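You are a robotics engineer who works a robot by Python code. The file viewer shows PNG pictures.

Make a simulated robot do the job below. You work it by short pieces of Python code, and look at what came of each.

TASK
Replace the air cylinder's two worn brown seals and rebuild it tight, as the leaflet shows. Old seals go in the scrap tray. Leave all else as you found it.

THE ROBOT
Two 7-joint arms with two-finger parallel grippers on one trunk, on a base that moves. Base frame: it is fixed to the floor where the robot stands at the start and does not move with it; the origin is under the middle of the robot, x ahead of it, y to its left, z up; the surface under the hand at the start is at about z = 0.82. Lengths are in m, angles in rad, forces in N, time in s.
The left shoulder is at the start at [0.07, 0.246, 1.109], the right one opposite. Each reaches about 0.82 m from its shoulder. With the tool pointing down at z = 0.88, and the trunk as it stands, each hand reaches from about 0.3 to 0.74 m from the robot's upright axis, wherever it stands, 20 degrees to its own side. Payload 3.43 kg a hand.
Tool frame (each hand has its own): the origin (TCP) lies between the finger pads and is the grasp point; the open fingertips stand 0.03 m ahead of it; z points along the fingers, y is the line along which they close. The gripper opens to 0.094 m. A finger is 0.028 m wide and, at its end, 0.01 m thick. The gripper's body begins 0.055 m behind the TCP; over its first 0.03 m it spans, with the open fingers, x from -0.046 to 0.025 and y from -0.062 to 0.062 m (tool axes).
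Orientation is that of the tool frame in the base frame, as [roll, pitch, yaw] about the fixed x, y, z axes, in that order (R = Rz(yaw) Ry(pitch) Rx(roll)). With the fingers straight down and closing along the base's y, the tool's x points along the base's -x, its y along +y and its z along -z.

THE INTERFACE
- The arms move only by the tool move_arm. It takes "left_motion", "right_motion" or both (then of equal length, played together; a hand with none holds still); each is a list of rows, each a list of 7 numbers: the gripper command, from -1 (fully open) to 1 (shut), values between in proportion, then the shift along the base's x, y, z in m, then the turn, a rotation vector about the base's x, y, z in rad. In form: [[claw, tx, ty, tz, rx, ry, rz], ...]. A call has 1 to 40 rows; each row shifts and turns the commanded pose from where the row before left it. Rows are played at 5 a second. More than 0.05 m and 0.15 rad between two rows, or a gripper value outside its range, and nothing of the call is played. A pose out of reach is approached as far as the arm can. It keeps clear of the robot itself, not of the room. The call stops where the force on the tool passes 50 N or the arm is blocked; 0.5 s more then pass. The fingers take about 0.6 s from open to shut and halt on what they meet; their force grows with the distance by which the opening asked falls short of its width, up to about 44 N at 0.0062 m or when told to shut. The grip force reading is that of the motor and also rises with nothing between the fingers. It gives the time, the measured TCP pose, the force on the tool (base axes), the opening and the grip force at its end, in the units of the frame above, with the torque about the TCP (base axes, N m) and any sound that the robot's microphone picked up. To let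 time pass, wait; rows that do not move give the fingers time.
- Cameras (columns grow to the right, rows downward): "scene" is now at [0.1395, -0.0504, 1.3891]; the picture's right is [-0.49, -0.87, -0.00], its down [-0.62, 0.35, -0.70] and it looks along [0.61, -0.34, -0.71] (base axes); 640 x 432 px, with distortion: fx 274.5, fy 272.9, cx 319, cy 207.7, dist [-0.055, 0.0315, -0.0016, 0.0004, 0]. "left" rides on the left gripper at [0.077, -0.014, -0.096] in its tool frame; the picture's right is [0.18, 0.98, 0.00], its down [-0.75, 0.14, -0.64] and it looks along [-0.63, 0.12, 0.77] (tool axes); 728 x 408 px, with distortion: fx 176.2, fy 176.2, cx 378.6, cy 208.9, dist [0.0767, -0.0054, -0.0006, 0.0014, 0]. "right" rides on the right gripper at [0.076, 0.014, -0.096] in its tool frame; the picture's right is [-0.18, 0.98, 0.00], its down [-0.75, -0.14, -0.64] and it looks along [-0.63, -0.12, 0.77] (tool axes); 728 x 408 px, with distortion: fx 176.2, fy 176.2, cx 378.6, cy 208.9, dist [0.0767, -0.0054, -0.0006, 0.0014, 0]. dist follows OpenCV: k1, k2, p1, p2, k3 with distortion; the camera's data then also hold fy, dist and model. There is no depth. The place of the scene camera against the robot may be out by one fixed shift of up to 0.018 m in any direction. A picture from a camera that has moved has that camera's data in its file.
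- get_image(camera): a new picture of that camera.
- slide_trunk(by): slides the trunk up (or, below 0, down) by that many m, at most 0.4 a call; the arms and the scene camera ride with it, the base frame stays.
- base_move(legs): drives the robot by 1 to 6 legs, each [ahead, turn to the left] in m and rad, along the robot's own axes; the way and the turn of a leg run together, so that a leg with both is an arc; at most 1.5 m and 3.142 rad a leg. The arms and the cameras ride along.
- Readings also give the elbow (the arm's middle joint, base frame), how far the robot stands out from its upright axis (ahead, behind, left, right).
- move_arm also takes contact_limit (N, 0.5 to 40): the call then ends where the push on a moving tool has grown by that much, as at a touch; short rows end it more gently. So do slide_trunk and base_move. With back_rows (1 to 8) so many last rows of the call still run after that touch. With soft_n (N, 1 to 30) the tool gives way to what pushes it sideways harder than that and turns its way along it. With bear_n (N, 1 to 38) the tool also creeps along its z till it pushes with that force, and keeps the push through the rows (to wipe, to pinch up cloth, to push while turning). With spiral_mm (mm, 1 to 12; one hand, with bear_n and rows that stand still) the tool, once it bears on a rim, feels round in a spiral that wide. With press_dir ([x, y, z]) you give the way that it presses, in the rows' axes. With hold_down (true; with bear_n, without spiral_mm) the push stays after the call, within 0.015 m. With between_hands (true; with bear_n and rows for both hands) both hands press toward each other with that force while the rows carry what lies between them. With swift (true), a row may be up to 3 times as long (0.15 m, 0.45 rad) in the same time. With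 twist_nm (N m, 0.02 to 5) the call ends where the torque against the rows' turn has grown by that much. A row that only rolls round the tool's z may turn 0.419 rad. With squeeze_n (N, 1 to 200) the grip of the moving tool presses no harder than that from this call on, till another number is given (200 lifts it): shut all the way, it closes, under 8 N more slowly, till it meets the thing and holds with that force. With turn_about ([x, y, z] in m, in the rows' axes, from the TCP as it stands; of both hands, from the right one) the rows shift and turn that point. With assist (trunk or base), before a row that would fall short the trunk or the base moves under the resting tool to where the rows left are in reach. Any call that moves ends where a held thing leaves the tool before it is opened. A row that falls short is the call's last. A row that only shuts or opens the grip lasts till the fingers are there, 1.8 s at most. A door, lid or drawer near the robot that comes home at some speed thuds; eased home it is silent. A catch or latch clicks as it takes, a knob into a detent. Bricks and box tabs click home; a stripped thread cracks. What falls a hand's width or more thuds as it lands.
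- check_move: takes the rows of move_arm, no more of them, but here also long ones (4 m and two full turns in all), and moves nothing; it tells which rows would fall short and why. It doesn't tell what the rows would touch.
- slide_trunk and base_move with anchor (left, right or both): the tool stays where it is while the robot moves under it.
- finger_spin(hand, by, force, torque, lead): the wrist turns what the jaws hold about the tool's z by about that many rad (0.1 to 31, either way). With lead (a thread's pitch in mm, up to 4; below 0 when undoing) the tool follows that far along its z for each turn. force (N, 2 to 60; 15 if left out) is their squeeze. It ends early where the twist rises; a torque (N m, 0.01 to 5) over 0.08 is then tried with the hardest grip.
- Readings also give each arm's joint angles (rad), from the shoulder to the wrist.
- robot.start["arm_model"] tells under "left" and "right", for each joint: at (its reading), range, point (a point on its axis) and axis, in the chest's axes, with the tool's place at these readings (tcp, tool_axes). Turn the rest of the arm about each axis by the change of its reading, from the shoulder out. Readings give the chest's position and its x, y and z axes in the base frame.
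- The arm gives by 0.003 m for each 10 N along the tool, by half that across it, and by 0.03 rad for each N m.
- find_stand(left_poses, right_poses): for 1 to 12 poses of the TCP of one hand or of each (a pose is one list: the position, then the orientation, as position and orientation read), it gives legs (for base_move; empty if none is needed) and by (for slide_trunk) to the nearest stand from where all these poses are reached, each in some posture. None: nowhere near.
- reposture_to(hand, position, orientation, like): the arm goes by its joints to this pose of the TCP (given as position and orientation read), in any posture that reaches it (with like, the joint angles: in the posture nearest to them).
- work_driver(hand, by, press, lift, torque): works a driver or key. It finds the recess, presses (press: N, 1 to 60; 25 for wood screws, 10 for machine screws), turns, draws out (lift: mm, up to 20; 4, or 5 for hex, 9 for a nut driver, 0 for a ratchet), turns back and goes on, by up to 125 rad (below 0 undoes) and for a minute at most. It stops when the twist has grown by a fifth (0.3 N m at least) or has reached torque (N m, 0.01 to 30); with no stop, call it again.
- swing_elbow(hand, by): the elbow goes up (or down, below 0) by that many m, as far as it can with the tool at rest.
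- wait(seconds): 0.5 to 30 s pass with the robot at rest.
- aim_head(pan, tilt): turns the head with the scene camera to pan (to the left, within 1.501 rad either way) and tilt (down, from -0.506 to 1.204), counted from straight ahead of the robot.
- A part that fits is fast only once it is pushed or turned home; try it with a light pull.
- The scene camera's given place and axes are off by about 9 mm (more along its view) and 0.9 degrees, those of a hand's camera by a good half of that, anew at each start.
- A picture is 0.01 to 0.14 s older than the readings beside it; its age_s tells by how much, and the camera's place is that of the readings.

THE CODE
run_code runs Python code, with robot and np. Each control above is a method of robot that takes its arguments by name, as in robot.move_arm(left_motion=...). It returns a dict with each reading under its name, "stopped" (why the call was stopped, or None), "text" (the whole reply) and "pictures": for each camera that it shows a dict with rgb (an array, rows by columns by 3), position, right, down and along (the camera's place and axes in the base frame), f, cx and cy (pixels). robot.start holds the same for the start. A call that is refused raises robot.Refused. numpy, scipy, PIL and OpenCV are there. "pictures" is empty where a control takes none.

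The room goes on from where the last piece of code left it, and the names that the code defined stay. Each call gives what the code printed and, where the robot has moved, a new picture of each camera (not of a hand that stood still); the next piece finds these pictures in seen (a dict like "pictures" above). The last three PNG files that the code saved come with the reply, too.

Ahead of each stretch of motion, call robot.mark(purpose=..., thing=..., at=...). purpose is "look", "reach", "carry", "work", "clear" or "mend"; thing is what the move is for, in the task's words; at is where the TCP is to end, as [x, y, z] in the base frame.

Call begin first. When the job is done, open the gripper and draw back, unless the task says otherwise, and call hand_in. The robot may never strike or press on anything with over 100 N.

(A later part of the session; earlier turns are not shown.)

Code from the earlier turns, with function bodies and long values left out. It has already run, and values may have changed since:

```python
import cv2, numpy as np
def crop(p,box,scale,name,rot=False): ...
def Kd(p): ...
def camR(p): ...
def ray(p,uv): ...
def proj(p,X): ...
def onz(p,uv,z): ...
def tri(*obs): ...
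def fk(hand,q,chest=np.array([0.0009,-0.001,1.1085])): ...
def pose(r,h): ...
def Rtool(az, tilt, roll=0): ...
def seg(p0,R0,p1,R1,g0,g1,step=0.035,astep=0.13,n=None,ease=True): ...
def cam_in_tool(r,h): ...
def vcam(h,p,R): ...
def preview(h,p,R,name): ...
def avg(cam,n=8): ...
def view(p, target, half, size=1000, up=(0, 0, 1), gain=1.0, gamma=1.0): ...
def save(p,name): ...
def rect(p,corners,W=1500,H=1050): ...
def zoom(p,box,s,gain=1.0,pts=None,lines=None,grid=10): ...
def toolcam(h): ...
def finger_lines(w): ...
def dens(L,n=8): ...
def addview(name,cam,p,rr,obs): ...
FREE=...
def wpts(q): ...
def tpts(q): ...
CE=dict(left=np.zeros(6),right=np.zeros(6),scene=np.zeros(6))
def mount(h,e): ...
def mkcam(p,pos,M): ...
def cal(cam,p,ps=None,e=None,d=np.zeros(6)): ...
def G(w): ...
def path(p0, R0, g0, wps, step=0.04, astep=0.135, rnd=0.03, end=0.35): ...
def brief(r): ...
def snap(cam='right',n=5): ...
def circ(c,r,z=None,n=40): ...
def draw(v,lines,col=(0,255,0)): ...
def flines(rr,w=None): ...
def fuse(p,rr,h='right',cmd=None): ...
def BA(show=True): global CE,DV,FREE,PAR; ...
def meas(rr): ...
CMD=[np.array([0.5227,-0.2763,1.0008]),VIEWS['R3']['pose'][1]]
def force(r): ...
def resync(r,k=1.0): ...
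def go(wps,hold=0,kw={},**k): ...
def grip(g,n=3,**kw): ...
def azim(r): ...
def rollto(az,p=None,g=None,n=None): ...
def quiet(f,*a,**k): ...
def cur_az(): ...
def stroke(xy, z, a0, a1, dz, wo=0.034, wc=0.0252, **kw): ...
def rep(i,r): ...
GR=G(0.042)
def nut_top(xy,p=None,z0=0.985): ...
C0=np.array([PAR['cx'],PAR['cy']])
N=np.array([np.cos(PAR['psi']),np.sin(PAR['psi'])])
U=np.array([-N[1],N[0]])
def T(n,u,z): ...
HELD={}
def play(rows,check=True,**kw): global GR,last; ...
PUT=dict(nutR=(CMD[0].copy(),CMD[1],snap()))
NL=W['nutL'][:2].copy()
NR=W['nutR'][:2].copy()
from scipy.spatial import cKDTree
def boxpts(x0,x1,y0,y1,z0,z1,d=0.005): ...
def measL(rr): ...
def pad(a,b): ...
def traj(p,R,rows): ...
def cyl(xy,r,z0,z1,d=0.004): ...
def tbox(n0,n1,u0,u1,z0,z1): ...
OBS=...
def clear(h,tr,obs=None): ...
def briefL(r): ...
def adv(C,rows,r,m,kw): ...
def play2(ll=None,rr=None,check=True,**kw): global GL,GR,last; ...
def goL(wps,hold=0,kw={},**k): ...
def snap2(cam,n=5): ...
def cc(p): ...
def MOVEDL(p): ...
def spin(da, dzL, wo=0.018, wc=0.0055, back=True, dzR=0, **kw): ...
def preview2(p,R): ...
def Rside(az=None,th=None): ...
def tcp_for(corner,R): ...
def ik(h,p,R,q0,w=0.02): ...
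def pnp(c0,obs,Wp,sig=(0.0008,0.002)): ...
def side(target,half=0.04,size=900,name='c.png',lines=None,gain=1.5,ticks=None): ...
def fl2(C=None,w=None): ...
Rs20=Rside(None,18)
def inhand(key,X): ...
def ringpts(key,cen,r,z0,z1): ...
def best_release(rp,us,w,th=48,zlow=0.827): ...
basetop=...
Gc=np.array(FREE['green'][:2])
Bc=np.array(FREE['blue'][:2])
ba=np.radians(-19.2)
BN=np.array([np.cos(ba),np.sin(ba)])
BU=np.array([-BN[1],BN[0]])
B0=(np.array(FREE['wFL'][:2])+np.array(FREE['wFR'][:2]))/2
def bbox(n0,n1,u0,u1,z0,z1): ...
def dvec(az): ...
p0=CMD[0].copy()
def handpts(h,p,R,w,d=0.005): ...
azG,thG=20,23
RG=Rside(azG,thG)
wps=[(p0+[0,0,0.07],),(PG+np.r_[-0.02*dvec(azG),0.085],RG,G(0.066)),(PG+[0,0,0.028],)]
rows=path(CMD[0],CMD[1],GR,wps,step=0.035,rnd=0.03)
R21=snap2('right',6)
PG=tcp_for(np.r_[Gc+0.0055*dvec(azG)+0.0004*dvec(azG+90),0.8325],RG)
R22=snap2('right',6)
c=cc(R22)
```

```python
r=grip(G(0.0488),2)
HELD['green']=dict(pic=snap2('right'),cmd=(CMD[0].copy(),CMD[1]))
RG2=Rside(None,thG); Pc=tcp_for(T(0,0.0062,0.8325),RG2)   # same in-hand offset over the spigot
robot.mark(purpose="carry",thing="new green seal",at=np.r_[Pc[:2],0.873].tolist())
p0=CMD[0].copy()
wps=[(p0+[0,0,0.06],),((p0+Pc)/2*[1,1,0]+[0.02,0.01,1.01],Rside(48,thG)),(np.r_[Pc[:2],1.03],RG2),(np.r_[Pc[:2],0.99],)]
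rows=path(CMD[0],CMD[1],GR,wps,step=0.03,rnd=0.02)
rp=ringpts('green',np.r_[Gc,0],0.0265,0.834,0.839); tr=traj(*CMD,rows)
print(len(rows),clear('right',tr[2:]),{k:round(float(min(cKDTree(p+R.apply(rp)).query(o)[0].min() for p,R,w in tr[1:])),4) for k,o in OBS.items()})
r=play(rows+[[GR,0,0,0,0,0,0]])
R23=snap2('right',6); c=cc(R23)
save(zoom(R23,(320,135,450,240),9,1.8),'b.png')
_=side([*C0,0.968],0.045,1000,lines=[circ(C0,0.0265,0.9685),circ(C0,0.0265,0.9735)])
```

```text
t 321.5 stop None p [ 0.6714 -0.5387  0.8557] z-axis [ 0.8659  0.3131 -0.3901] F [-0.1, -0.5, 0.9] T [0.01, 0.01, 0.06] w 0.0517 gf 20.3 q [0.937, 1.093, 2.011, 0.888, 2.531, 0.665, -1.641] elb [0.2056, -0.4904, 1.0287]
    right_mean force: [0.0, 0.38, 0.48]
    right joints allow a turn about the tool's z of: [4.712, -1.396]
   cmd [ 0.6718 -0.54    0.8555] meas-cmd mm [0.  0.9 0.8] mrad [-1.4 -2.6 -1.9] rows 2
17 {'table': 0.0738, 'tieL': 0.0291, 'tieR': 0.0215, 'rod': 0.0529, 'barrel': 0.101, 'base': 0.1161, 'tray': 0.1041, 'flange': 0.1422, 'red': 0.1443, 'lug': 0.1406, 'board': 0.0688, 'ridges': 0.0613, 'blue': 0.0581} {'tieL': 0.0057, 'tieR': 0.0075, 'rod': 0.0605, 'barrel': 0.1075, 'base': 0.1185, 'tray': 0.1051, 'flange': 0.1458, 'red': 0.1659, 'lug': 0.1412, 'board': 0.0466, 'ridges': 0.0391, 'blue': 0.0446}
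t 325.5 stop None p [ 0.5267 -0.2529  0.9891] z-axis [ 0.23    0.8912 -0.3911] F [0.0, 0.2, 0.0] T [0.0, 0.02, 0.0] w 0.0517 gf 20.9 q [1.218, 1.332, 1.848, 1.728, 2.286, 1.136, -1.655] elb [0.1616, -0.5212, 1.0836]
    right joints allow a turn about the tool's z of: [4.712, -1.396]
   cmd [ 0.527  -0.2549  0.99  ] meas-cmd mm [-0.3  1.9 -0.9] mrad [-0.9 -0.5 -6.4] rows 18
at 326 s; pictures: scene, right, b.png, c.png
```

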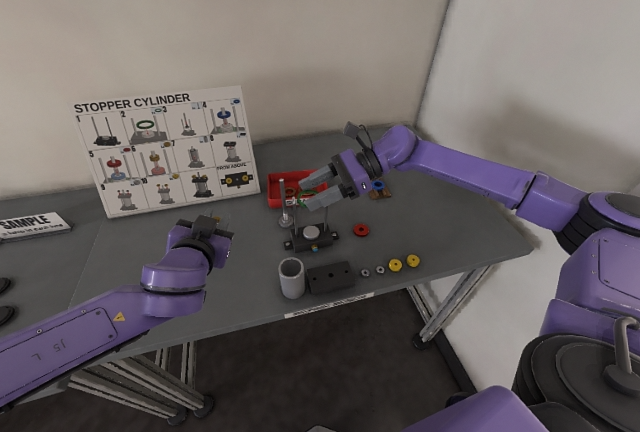

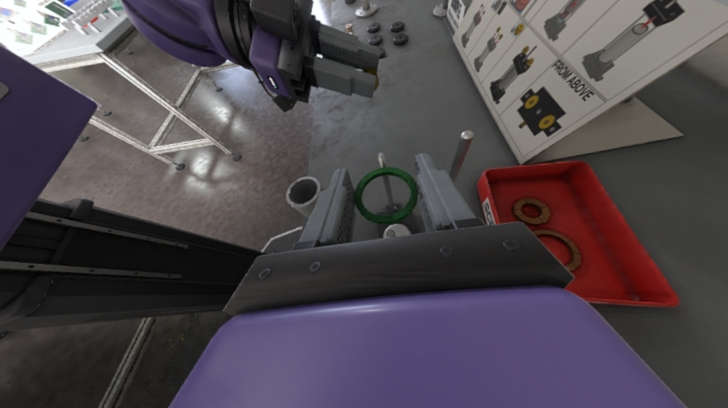

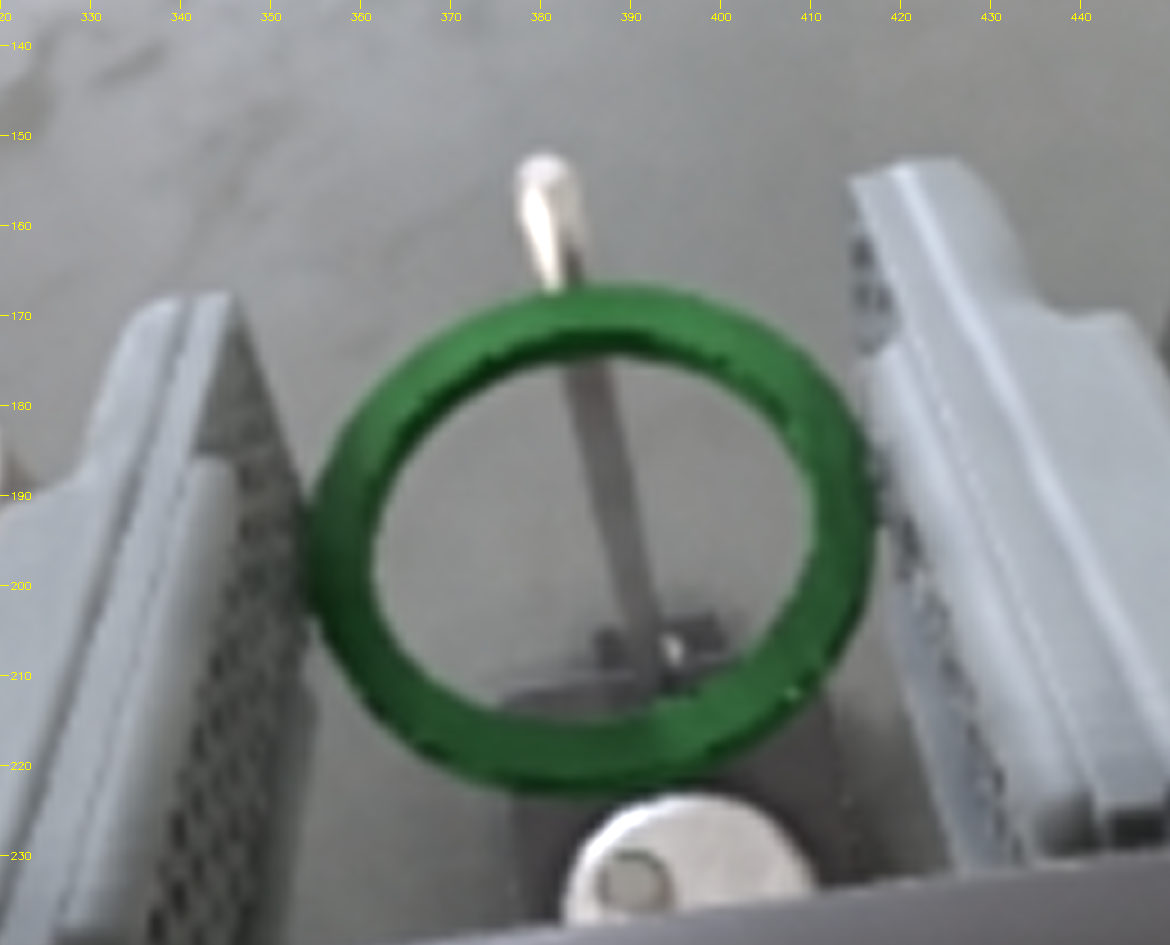

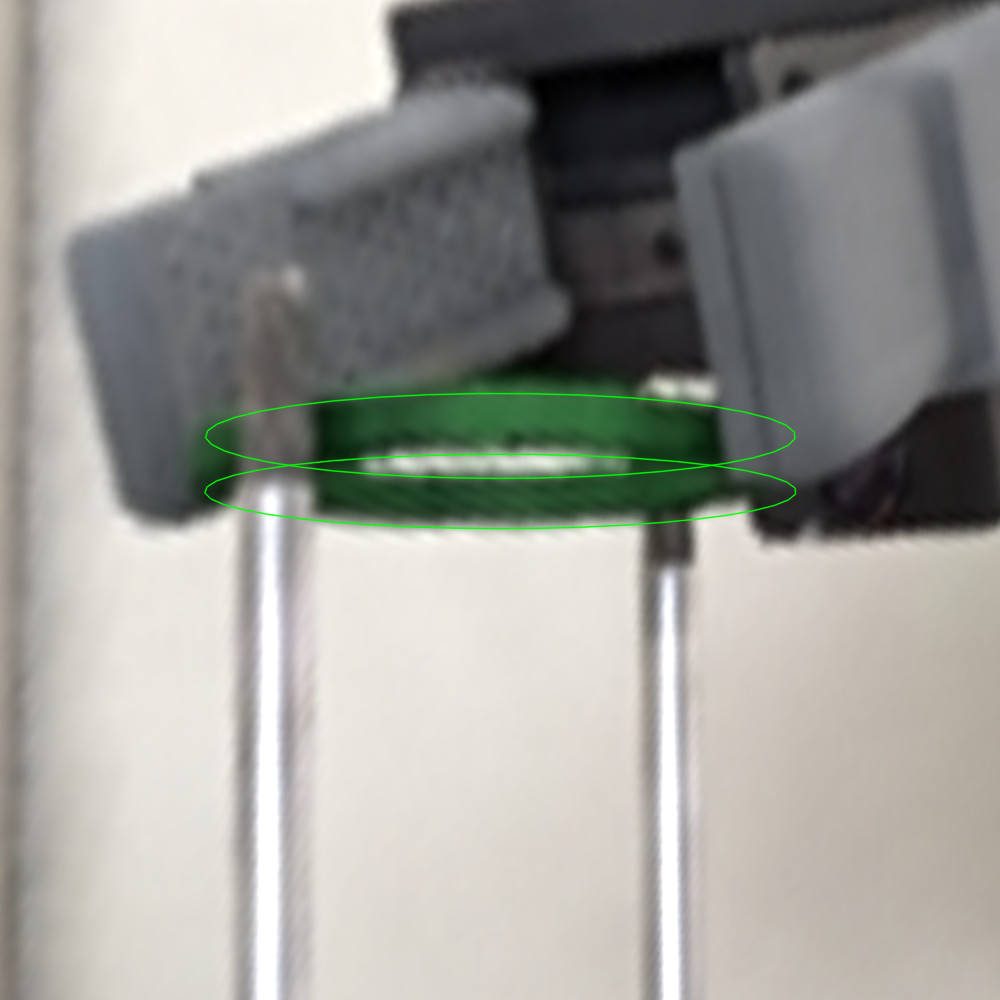

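```python
r=go([(np.r_[Pc[:2]-0.0008*U,0.8845],)],step=0.02,end=0.2,hold=1)
R24=snap2('right',6); c=cc(R24)
spig=[circ(C0,0.0180,0.861),circ(C0,0.0198,0.8505)]
save(draw(view(c,[*C0,0.863],0.04,1000,up=(*U,0),gain=1.7),[circ(C0,0.0265,0.869),circ(C0,0.0205,0.869),circ(C0,0.018,0.861),basetop]),'b.png')
_=side([*C0,0.862],0.04,1000,lines=[circ(C0,0.0265,0.864),circ(C0,0.0265,0.869),circ(C0,0.0198,0.8505)])
```

```text
t 327.6 stop None p [ 0.5279 -0.2543  0.8824] z-axis [ 0.2292  0.8914 -0.3911] F [-0.1, -0.6, 0.3] T [0.0, 0.0, 0.04] w 0.0517 gf 20.8 q [1.002, 1.25, 1.834, 1.616, 2.363, 1.058, -1.888] elb [0.173, -0.5098, 1.0531]
    right joints allow a turn about the tool's z of: [5.061, -1.222]
   cmd [ 0.5269 -0.2557  0.8845] meas-cmd mm [ 0.8  1.2 -1.7] mrad [-0.7 -0.2 -6.6] rows 9
at 328 s; pictures: scene, right, b.png, c.png
```

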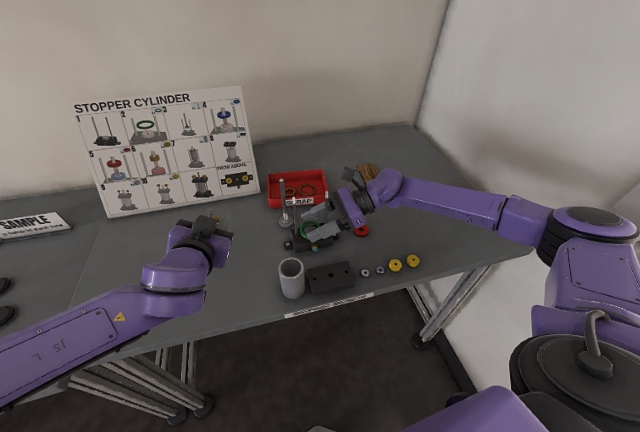

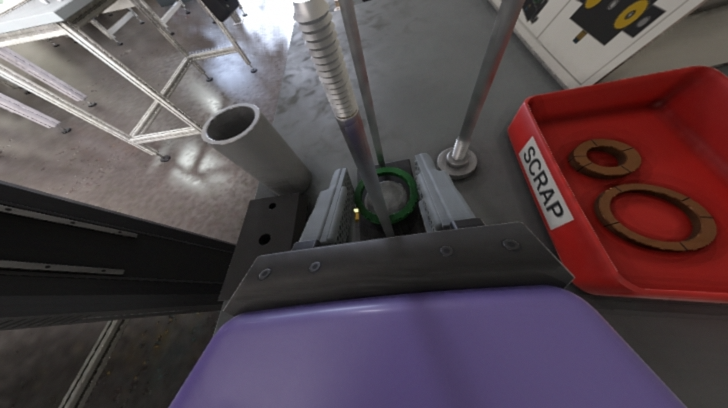

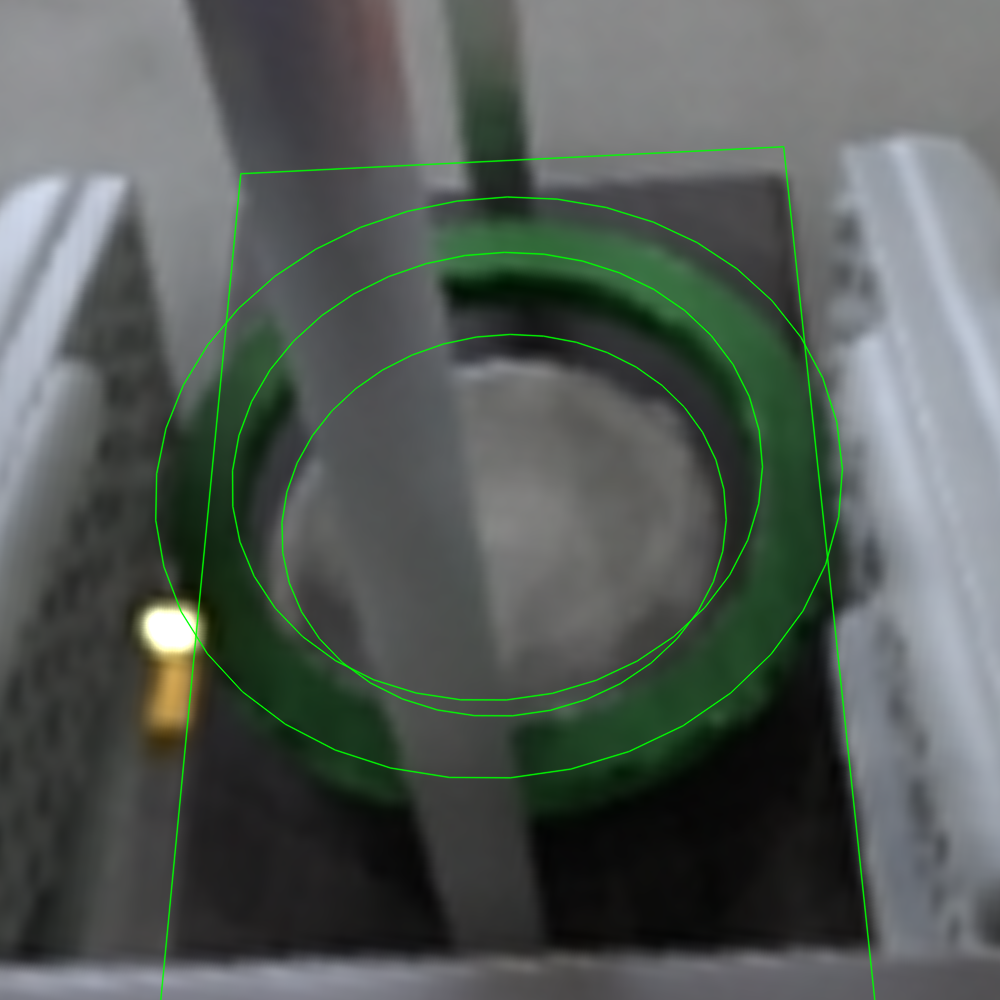

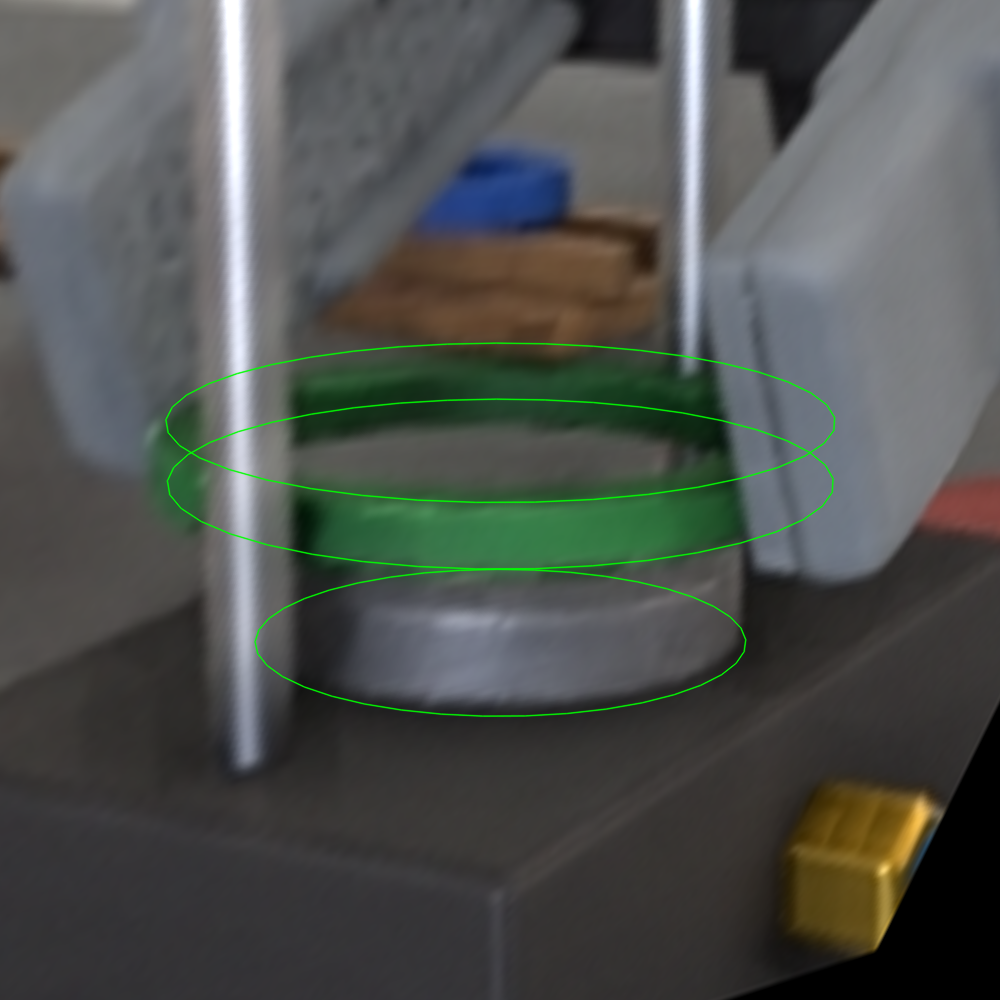

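```python
p1=CMD[0]+np.r_[-0.0007*N-0.0009*U,-0.001]
r=go([(p1,),(np.r_[p1[:2],0.8715],)],step=0.002,rnd=0,kw=dict(contact_limit=4))
_=side([*C0,0.858],0.04,1000,lines=[circ(C0,0.0265,0.8505),circ(C0,0.0265,0.8557)])
R25=snap2('right',6); save(draw(view(cc(R25),[*C0,0.857],0.04,1000,up=(*U,0),gain=1.7),[]),'b.png')
```

```text
t 329.5 stop None p [ 0.5256 -0.2543  0.8748] z-axis [ 0.2266  0.8944 -0.3855] F [0.2, -0.4, 3.1] T [0.13, 0.07, -0.01] w 0.0517 gf 20.7 q [0.986, 1.239, 1.831, 1.599, 2.377, 1.058, -1.918] elb [0.1756, -0.5096, 1.0464]
    right joints allow a turn about the tool's z of: [5.061, -1.047]
   cmd [ 0.526  -0.2564  0.8715] meas-cmd mm [0.2 1.9 3.4] mrad [ 5.1 -1.  -4.4] rows 9
at 330 s; pictures: scene, right, c.png, b.png
```

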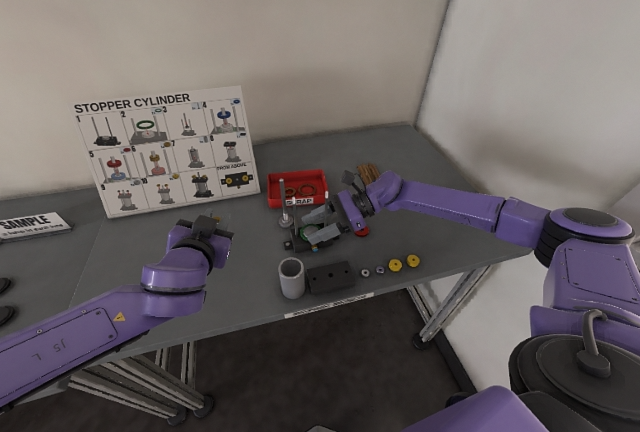

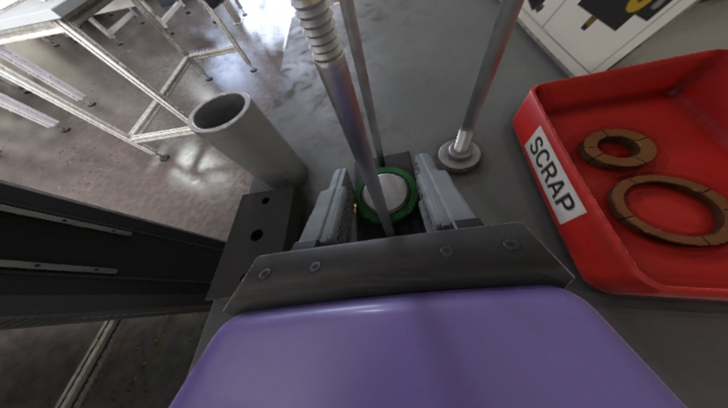

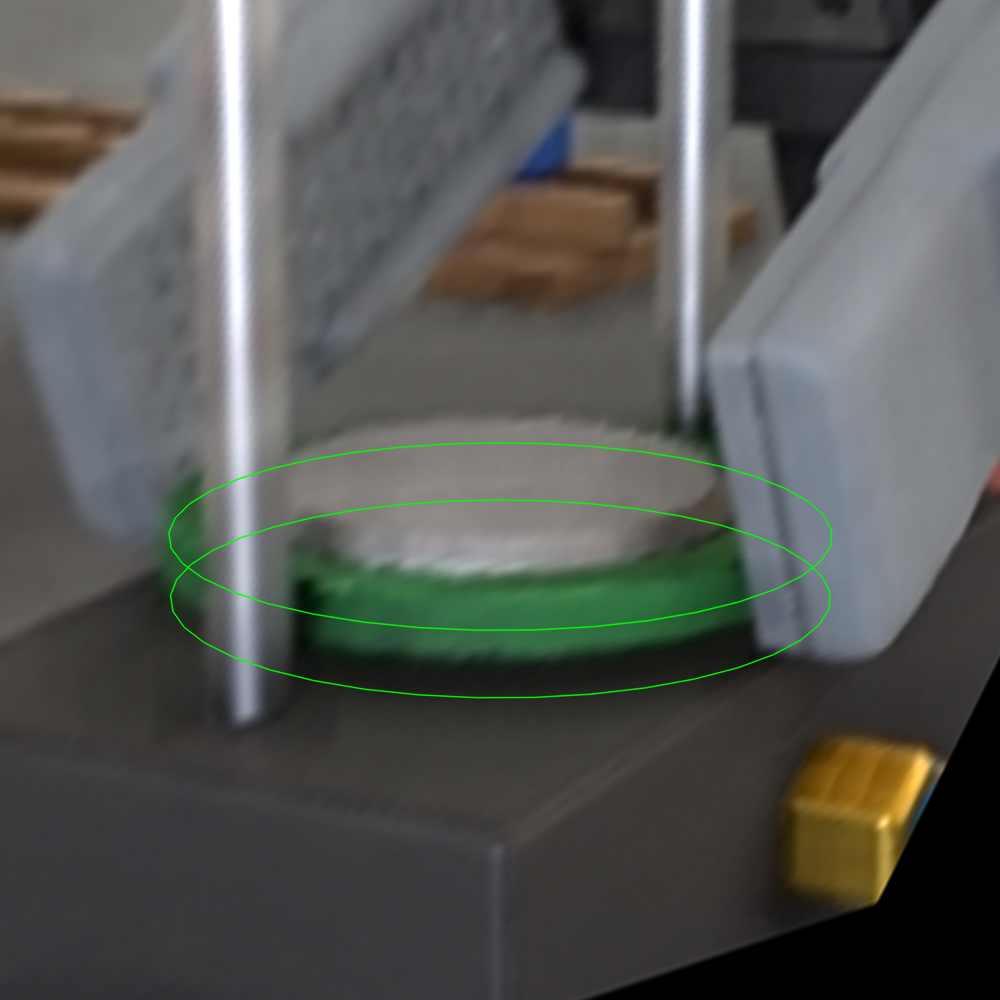

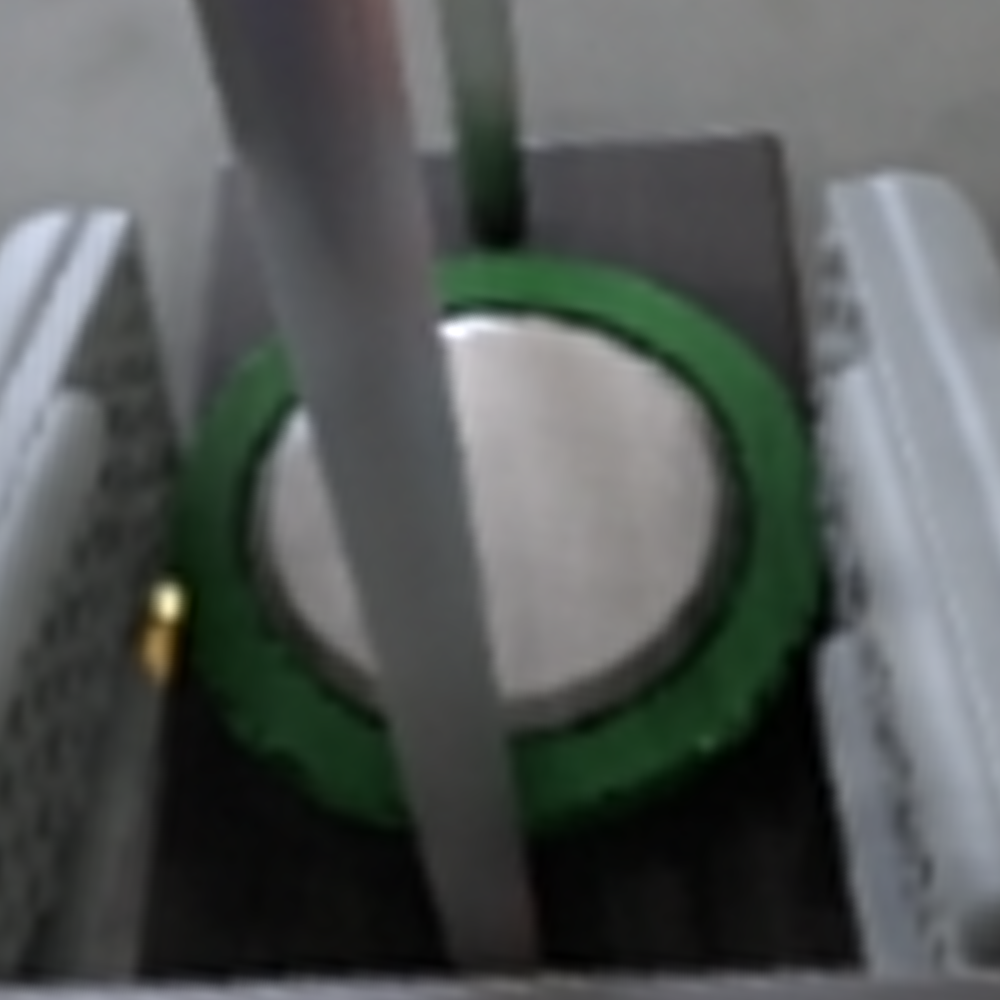

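```python
robot.mark(purpose="clear",thing="new green seal",at=(CMD[0]+[0,0,0.03]).tolist())
r=play([[GR,0,0,0.0018,0,0,0],[G(0.064),0,0,0,0,0,0],[G(0.064),0,0,0,0,0,0]])
_=side([*C0,0.858],0.04,1000,lines=[circ(C0,0.0265,0.8505),circ(C0,0.0265,0.8557)])
R25=snap2('right',6); save(draw(view(cc(R25),[*C0,0.857],0.04,1000,up=(*U,0),gain=1.7),[]),'b.png')
```

```text
t 330.4 stop None p [ 0.5268 -0.2552  0.8726] z-axis [ 0.2267  0.8948 -0.3846] F [-0.1, -1.1, 0.0] T [-0.01, -0.01, 0.0] w 0.0637 gf 0.1 q [0.984, 1.237, 1.831, 1.597, 2.379, 1.058, -1.923] elb [0.1788, -0.5092, 1.0507]
    right_mean force: [-0.39, 0.19, 0.25]
    right joints allow a turn about the tool's z of: [5.061, -1.047]
   cmd [ 0.526  -0.2564  0.8733] meas-cmd mm [ 1.   1.5 -0.2] mrad [ 6.2 -1.9 -3.8] rows 3
at 330 s; pictures: scene, right, c.png, b.png
```

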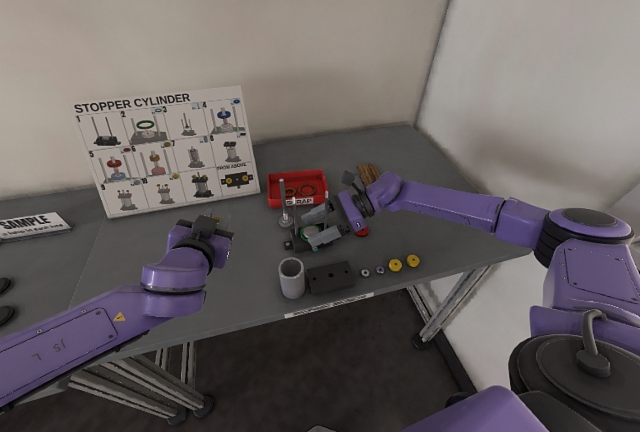

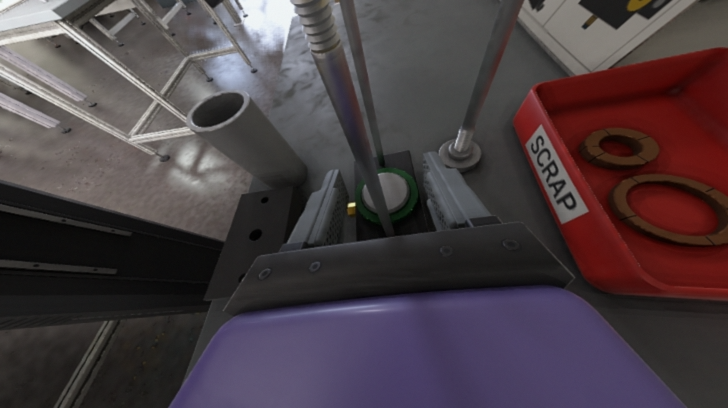

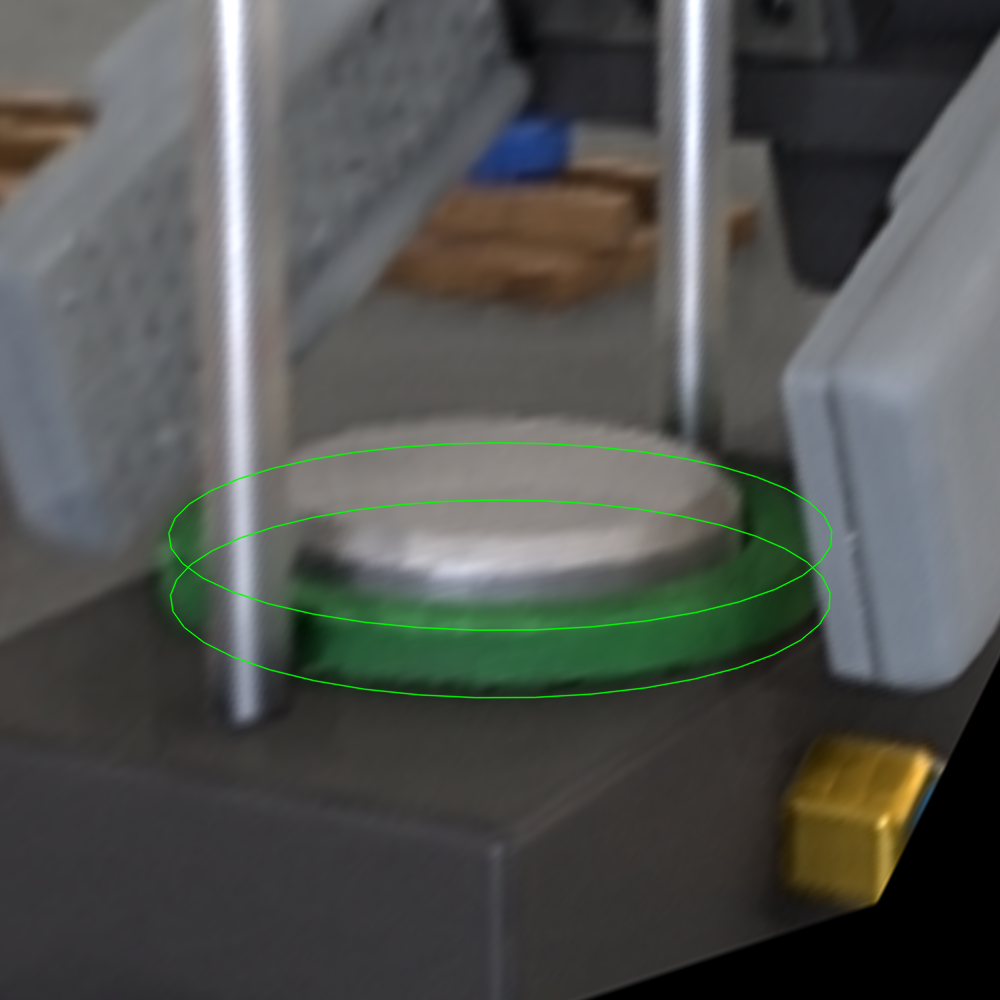

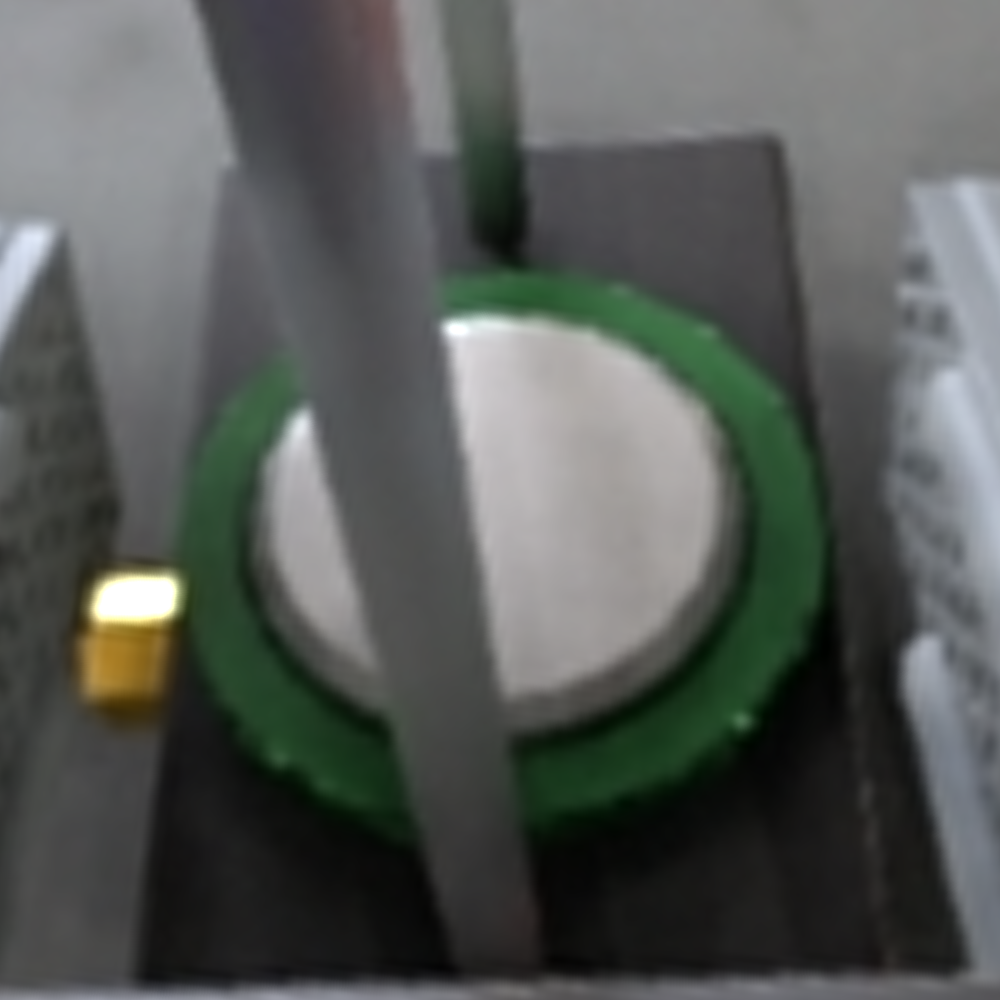

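```python
Pp=PUT['piston'][0].copy()
robot.mark(purpose="reach",thing="piston",at=Pp.tolist())
p0=CMD[0].copy()
wps=[(p0+[0,0,0.04],),(np.r_[p0[:2],1.03],Rs20,G(0.035)),(np.r_[Pp[:2],1.025],None,G(0.028)),(Pp-[0,0,0.0005],)]
rows=path(CMD[0],CMD[1],GR,wps,step=0.03,rnd=0.02,end=0.25)
print(clear('right',traj(*CMD,rows)))
r=play(rows+[[rows[-1][0],0,0,0,0,0,0]])
R26=snap2('right'); save(np.hstack([zoom(R26,(350,150,420,235),8,1.6),zoom(PUT['piston'][2],(350,150,420,235),8,1.6)]),'b.png')
```

```text
{'table': 0.0423, 'tieL': 0.0259, 'tieR': 0.0132, 'rod': 0.009, 'barrel': 0.0692, 'base': 0.0132, 'tray': 0.0635, 'flange': 0.0501, 'red': 0.0461, 'lug': 0.039, 'board': 0.1135, 'ridges': 0.1193, 'blue': 0.1281}
t 333.5 stop None p [ 0.6166 -0.2233  0.9711] z-axis [ 0.2324  0.9211 -0.3125] F [0.0, 0.7, -0.3] T [0.0, 0.01, 0.0] w 0.0287 gf 0.0 q [1.18, 0.977, 1.915, 1.312, 2.251, 1.218, -1.761] elb [0.2429, -0.4712, 1.0512]
    right joints allow a turn about the tool's z of: [5.061, -1.222]
   cmd [ 0.615  -0.2249  0.9699] meas-cmd mm [1.7 1.1 1.1] mrad [-2.1  1.2 -4.1] rows 13
at 333 s; pictures: scene, right, b.png
```

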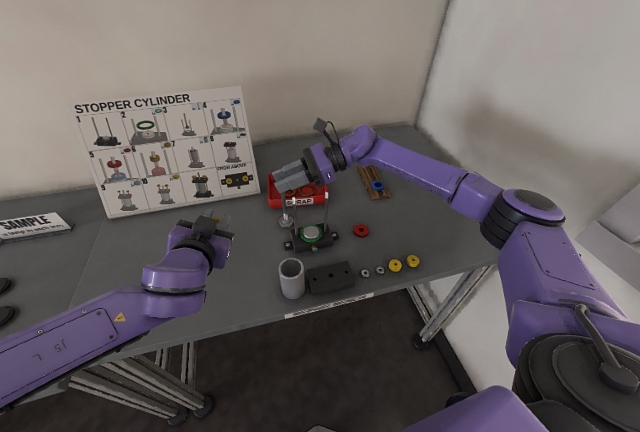

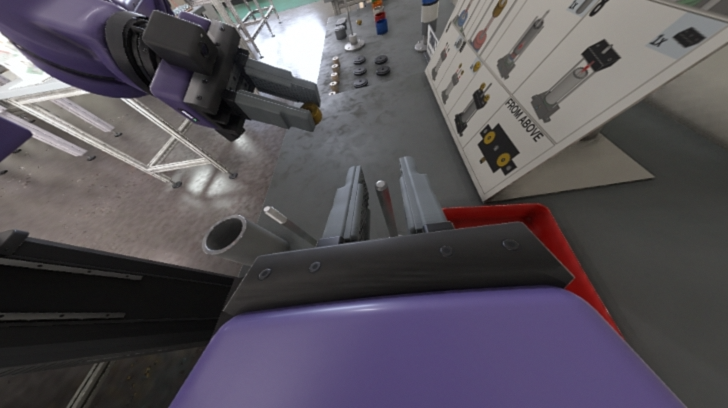

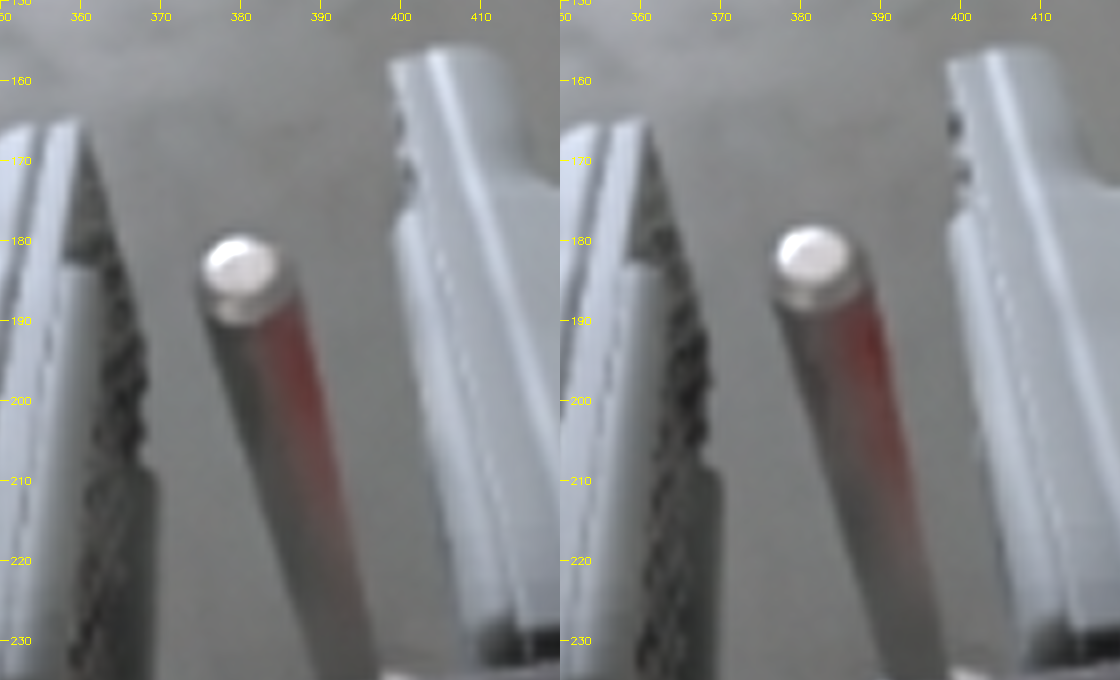

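```python
d=np.r_[-0.0012*N-0.0005*U,0]
r=play([[G(0.018),*d,0,0,0],[G(0.018),0,0,0,0,0,0],[1,0,0,0,0,0,0],[1,0,0,0,0,0,0]])
p0=CMD[0].copy()
Pin=np.r_[HELD['piston']['cmd'][0][:2]+0.0008*N+0.0003*U,1.0095]
robot.mark(purpose="carry",thing="piston",at=Pin.tolist())
wps=[(np.r_[p0[:2],1.022],),(np.r_[Pin[:2]+0.05*N,1.026],),(np.r_[Pin[:2],1.024],),(Pin+[0,0,0.004],)]
r=go(wps,step=0.02,rnd=0.015,end=0.25,hold=2)
_=side([*C0,0.866],0.04,1000,lines=[circ(C0,0.019,0.865),circ(C0,0.019,0.872),circ(C0,0.0198,0.858)])
R27=snap2('right'); c=cc(R27); save(zoom(R27,(350,150,420,235),10,1.8,pts=proj(c,[[*NL,0.982],[*NR,0.982],[*C0,1.0135]])),'b.png')
Sx=snap('scene',10); save(zoom(Sx,(285,205,340,255),18,1.8,lines=[proj(cc(Sx),q) for q in(circ(C0,0.019,0.872),circ(C0,0.0265,0.8557))]),'a.png')
```

```text
t 334.7 stop None p [ 0.6149 -0.223   0.9712] z-axis [ 0.2333  0.9212 -0.3115] F [0.1, -0.2, -0.3] T [0.01, -0.02, 0.03] w 0.0089 gf 44.3 q [1.178, 0.984, 1.915, 1.323, 2.253, 1.215, -1.759] elb [0.2434, -0.4708, 1.0488]
    right_mean force: [-0.02, -0.28, 0.21]
    right joints allow a turn about the tool's z of: [5.061, -1.222]
   cmd [ 0.6137 -0.2251  0.9699] meas-cmd mm [1.1 1.5 1.2] mrad [-1.7  1.6 -3.8] rows 4
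t 337.4 stop None p [ 0.5269 -0.2524  1.0141] z-axis [ 0.2339  0.9232 -0.3049] F [-0.2, 0.9, -2.0] T [0.0, -0.02, -0.03] w 0.0089 gf 44.4 q [1.154, 1.337, 1.941, 1.723, 2.37, 1.148, -1.696] elb [0.1611, -0.5206, 1.0797]
    right_mean force: [0.17, 0.24, -1.77]
    right joints allow a turn about the tool's z of: [4.712, -1.396]
   cmd [ 0.5265 -0.2546  1.0135] meas-cmd mm [0.5 1.7 0.7] mrad [ 4.2 -1.5 -4. ] rows 13
at 337 s; pictures: scene, right, c.png, b.png, a.png
```

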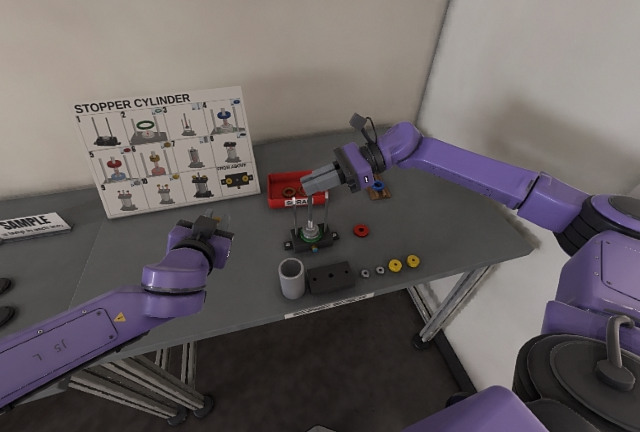

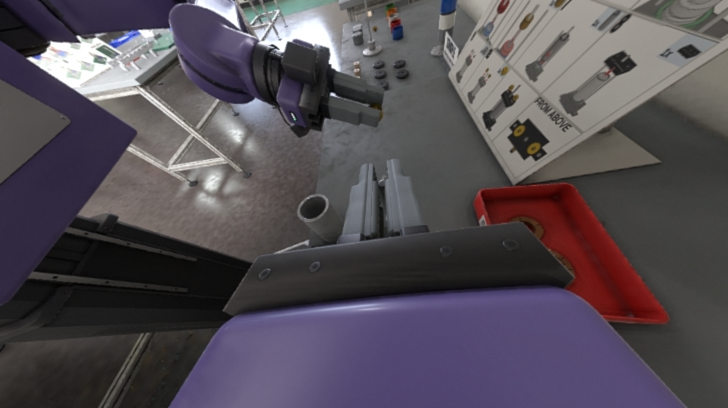

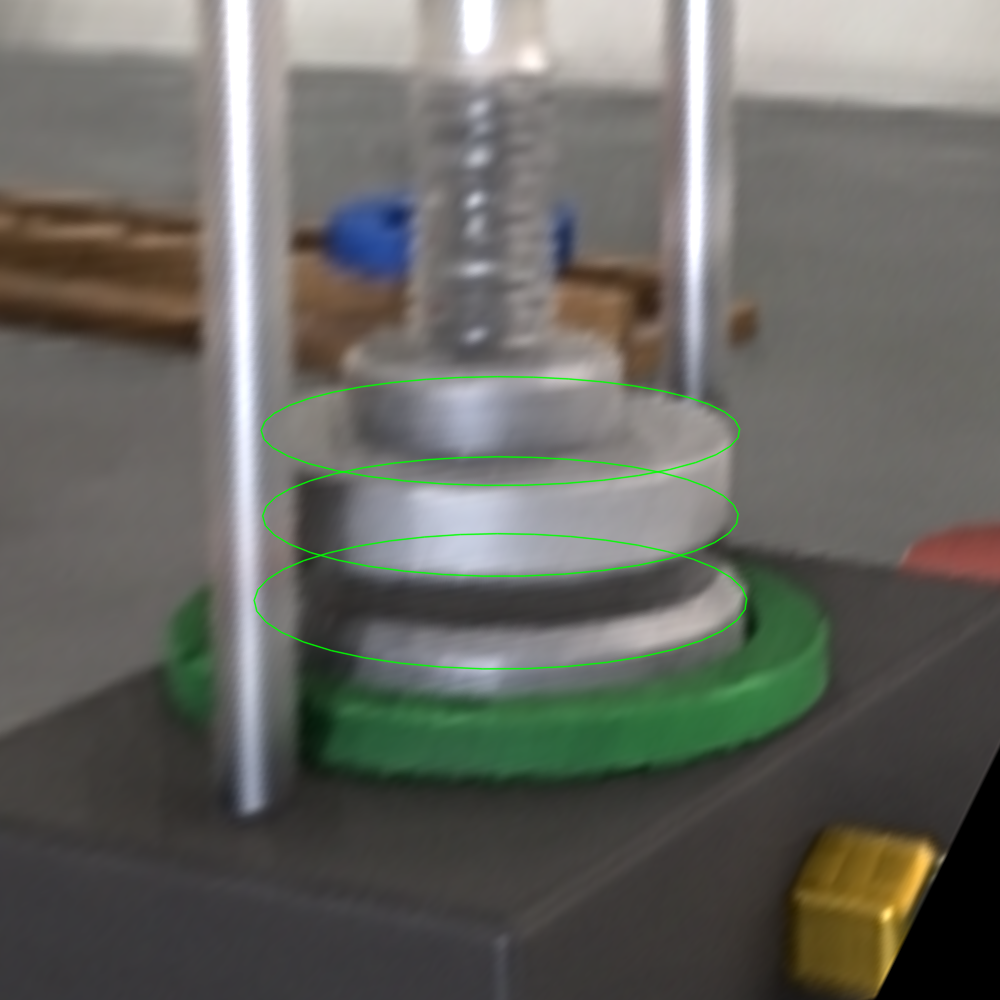

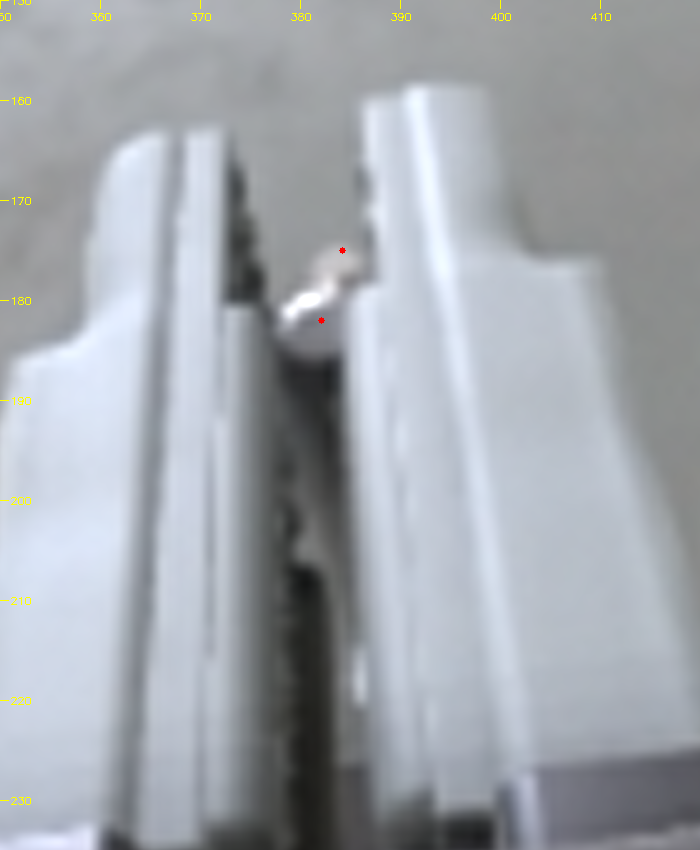

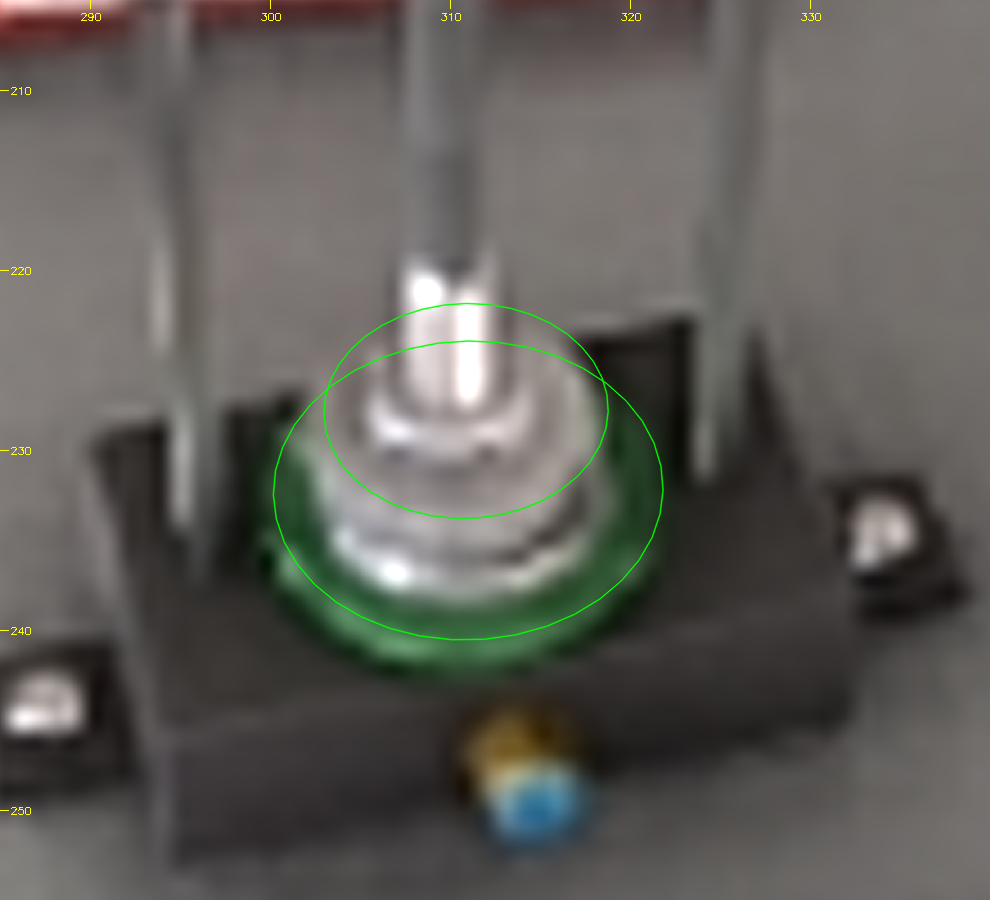

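```python
p1=CMD[0]+np.r_[-0.0005*N-0.0017*U,-0.0008]
r=go([(p1,),(p1-[0,0,0.007],)],step=0.002,rnd=0,kw=dict(contact_limit=2.5))
_=side([*C0,0.866],0.04,1000,lines=[circ(C0,0.0111,0.875),circ(C0,0.0197,0.868),circ(C0,0.0198,0.858)])
Sx=snap('scene',10); save(zoom(Sx,(285,205,340,255),18,1.8,lines=[proj(cc(Sx),q) for q in(circ(C0,0.0195,0.868),circ(C0,0.0265,0.8557))]),'a.png')
```

```text
t 339.2 stop stopped in row 6 (right hand): the force on the tool changed by as much as was asked; the commanded pose now lies on the row's line, as far along as the tool got p [ 0.5274 -0.2547  1.0109] z-axis [ 0.2343  0.9237 -0.303 ] F [0.3, 0.0, 0.2] T [0.02, -0.03, -0.01] w 0.0089 gf 44.1 q [1.147, 1.339, 1.936, 1.719, 2.377, 1.147, -1.71] elb [0.1611, -0.5206, 1.0797]
    right joints allow a turn about the tool's z of: [4.712, -1.396]
    stopped in row 6 (right hand): the force on the tool changed by as much as was asked; the commanded pose now lies on the row's line, as far along as the tool got
   cmd [ 0.5256 -0.2561  1.0105] meas-cmd mm [1.6 1.1 0. ] mrad [ 5.5 -1.5 -5. ] rows 7
at 339 s; pictures: scene, right, c.png, a.png
```

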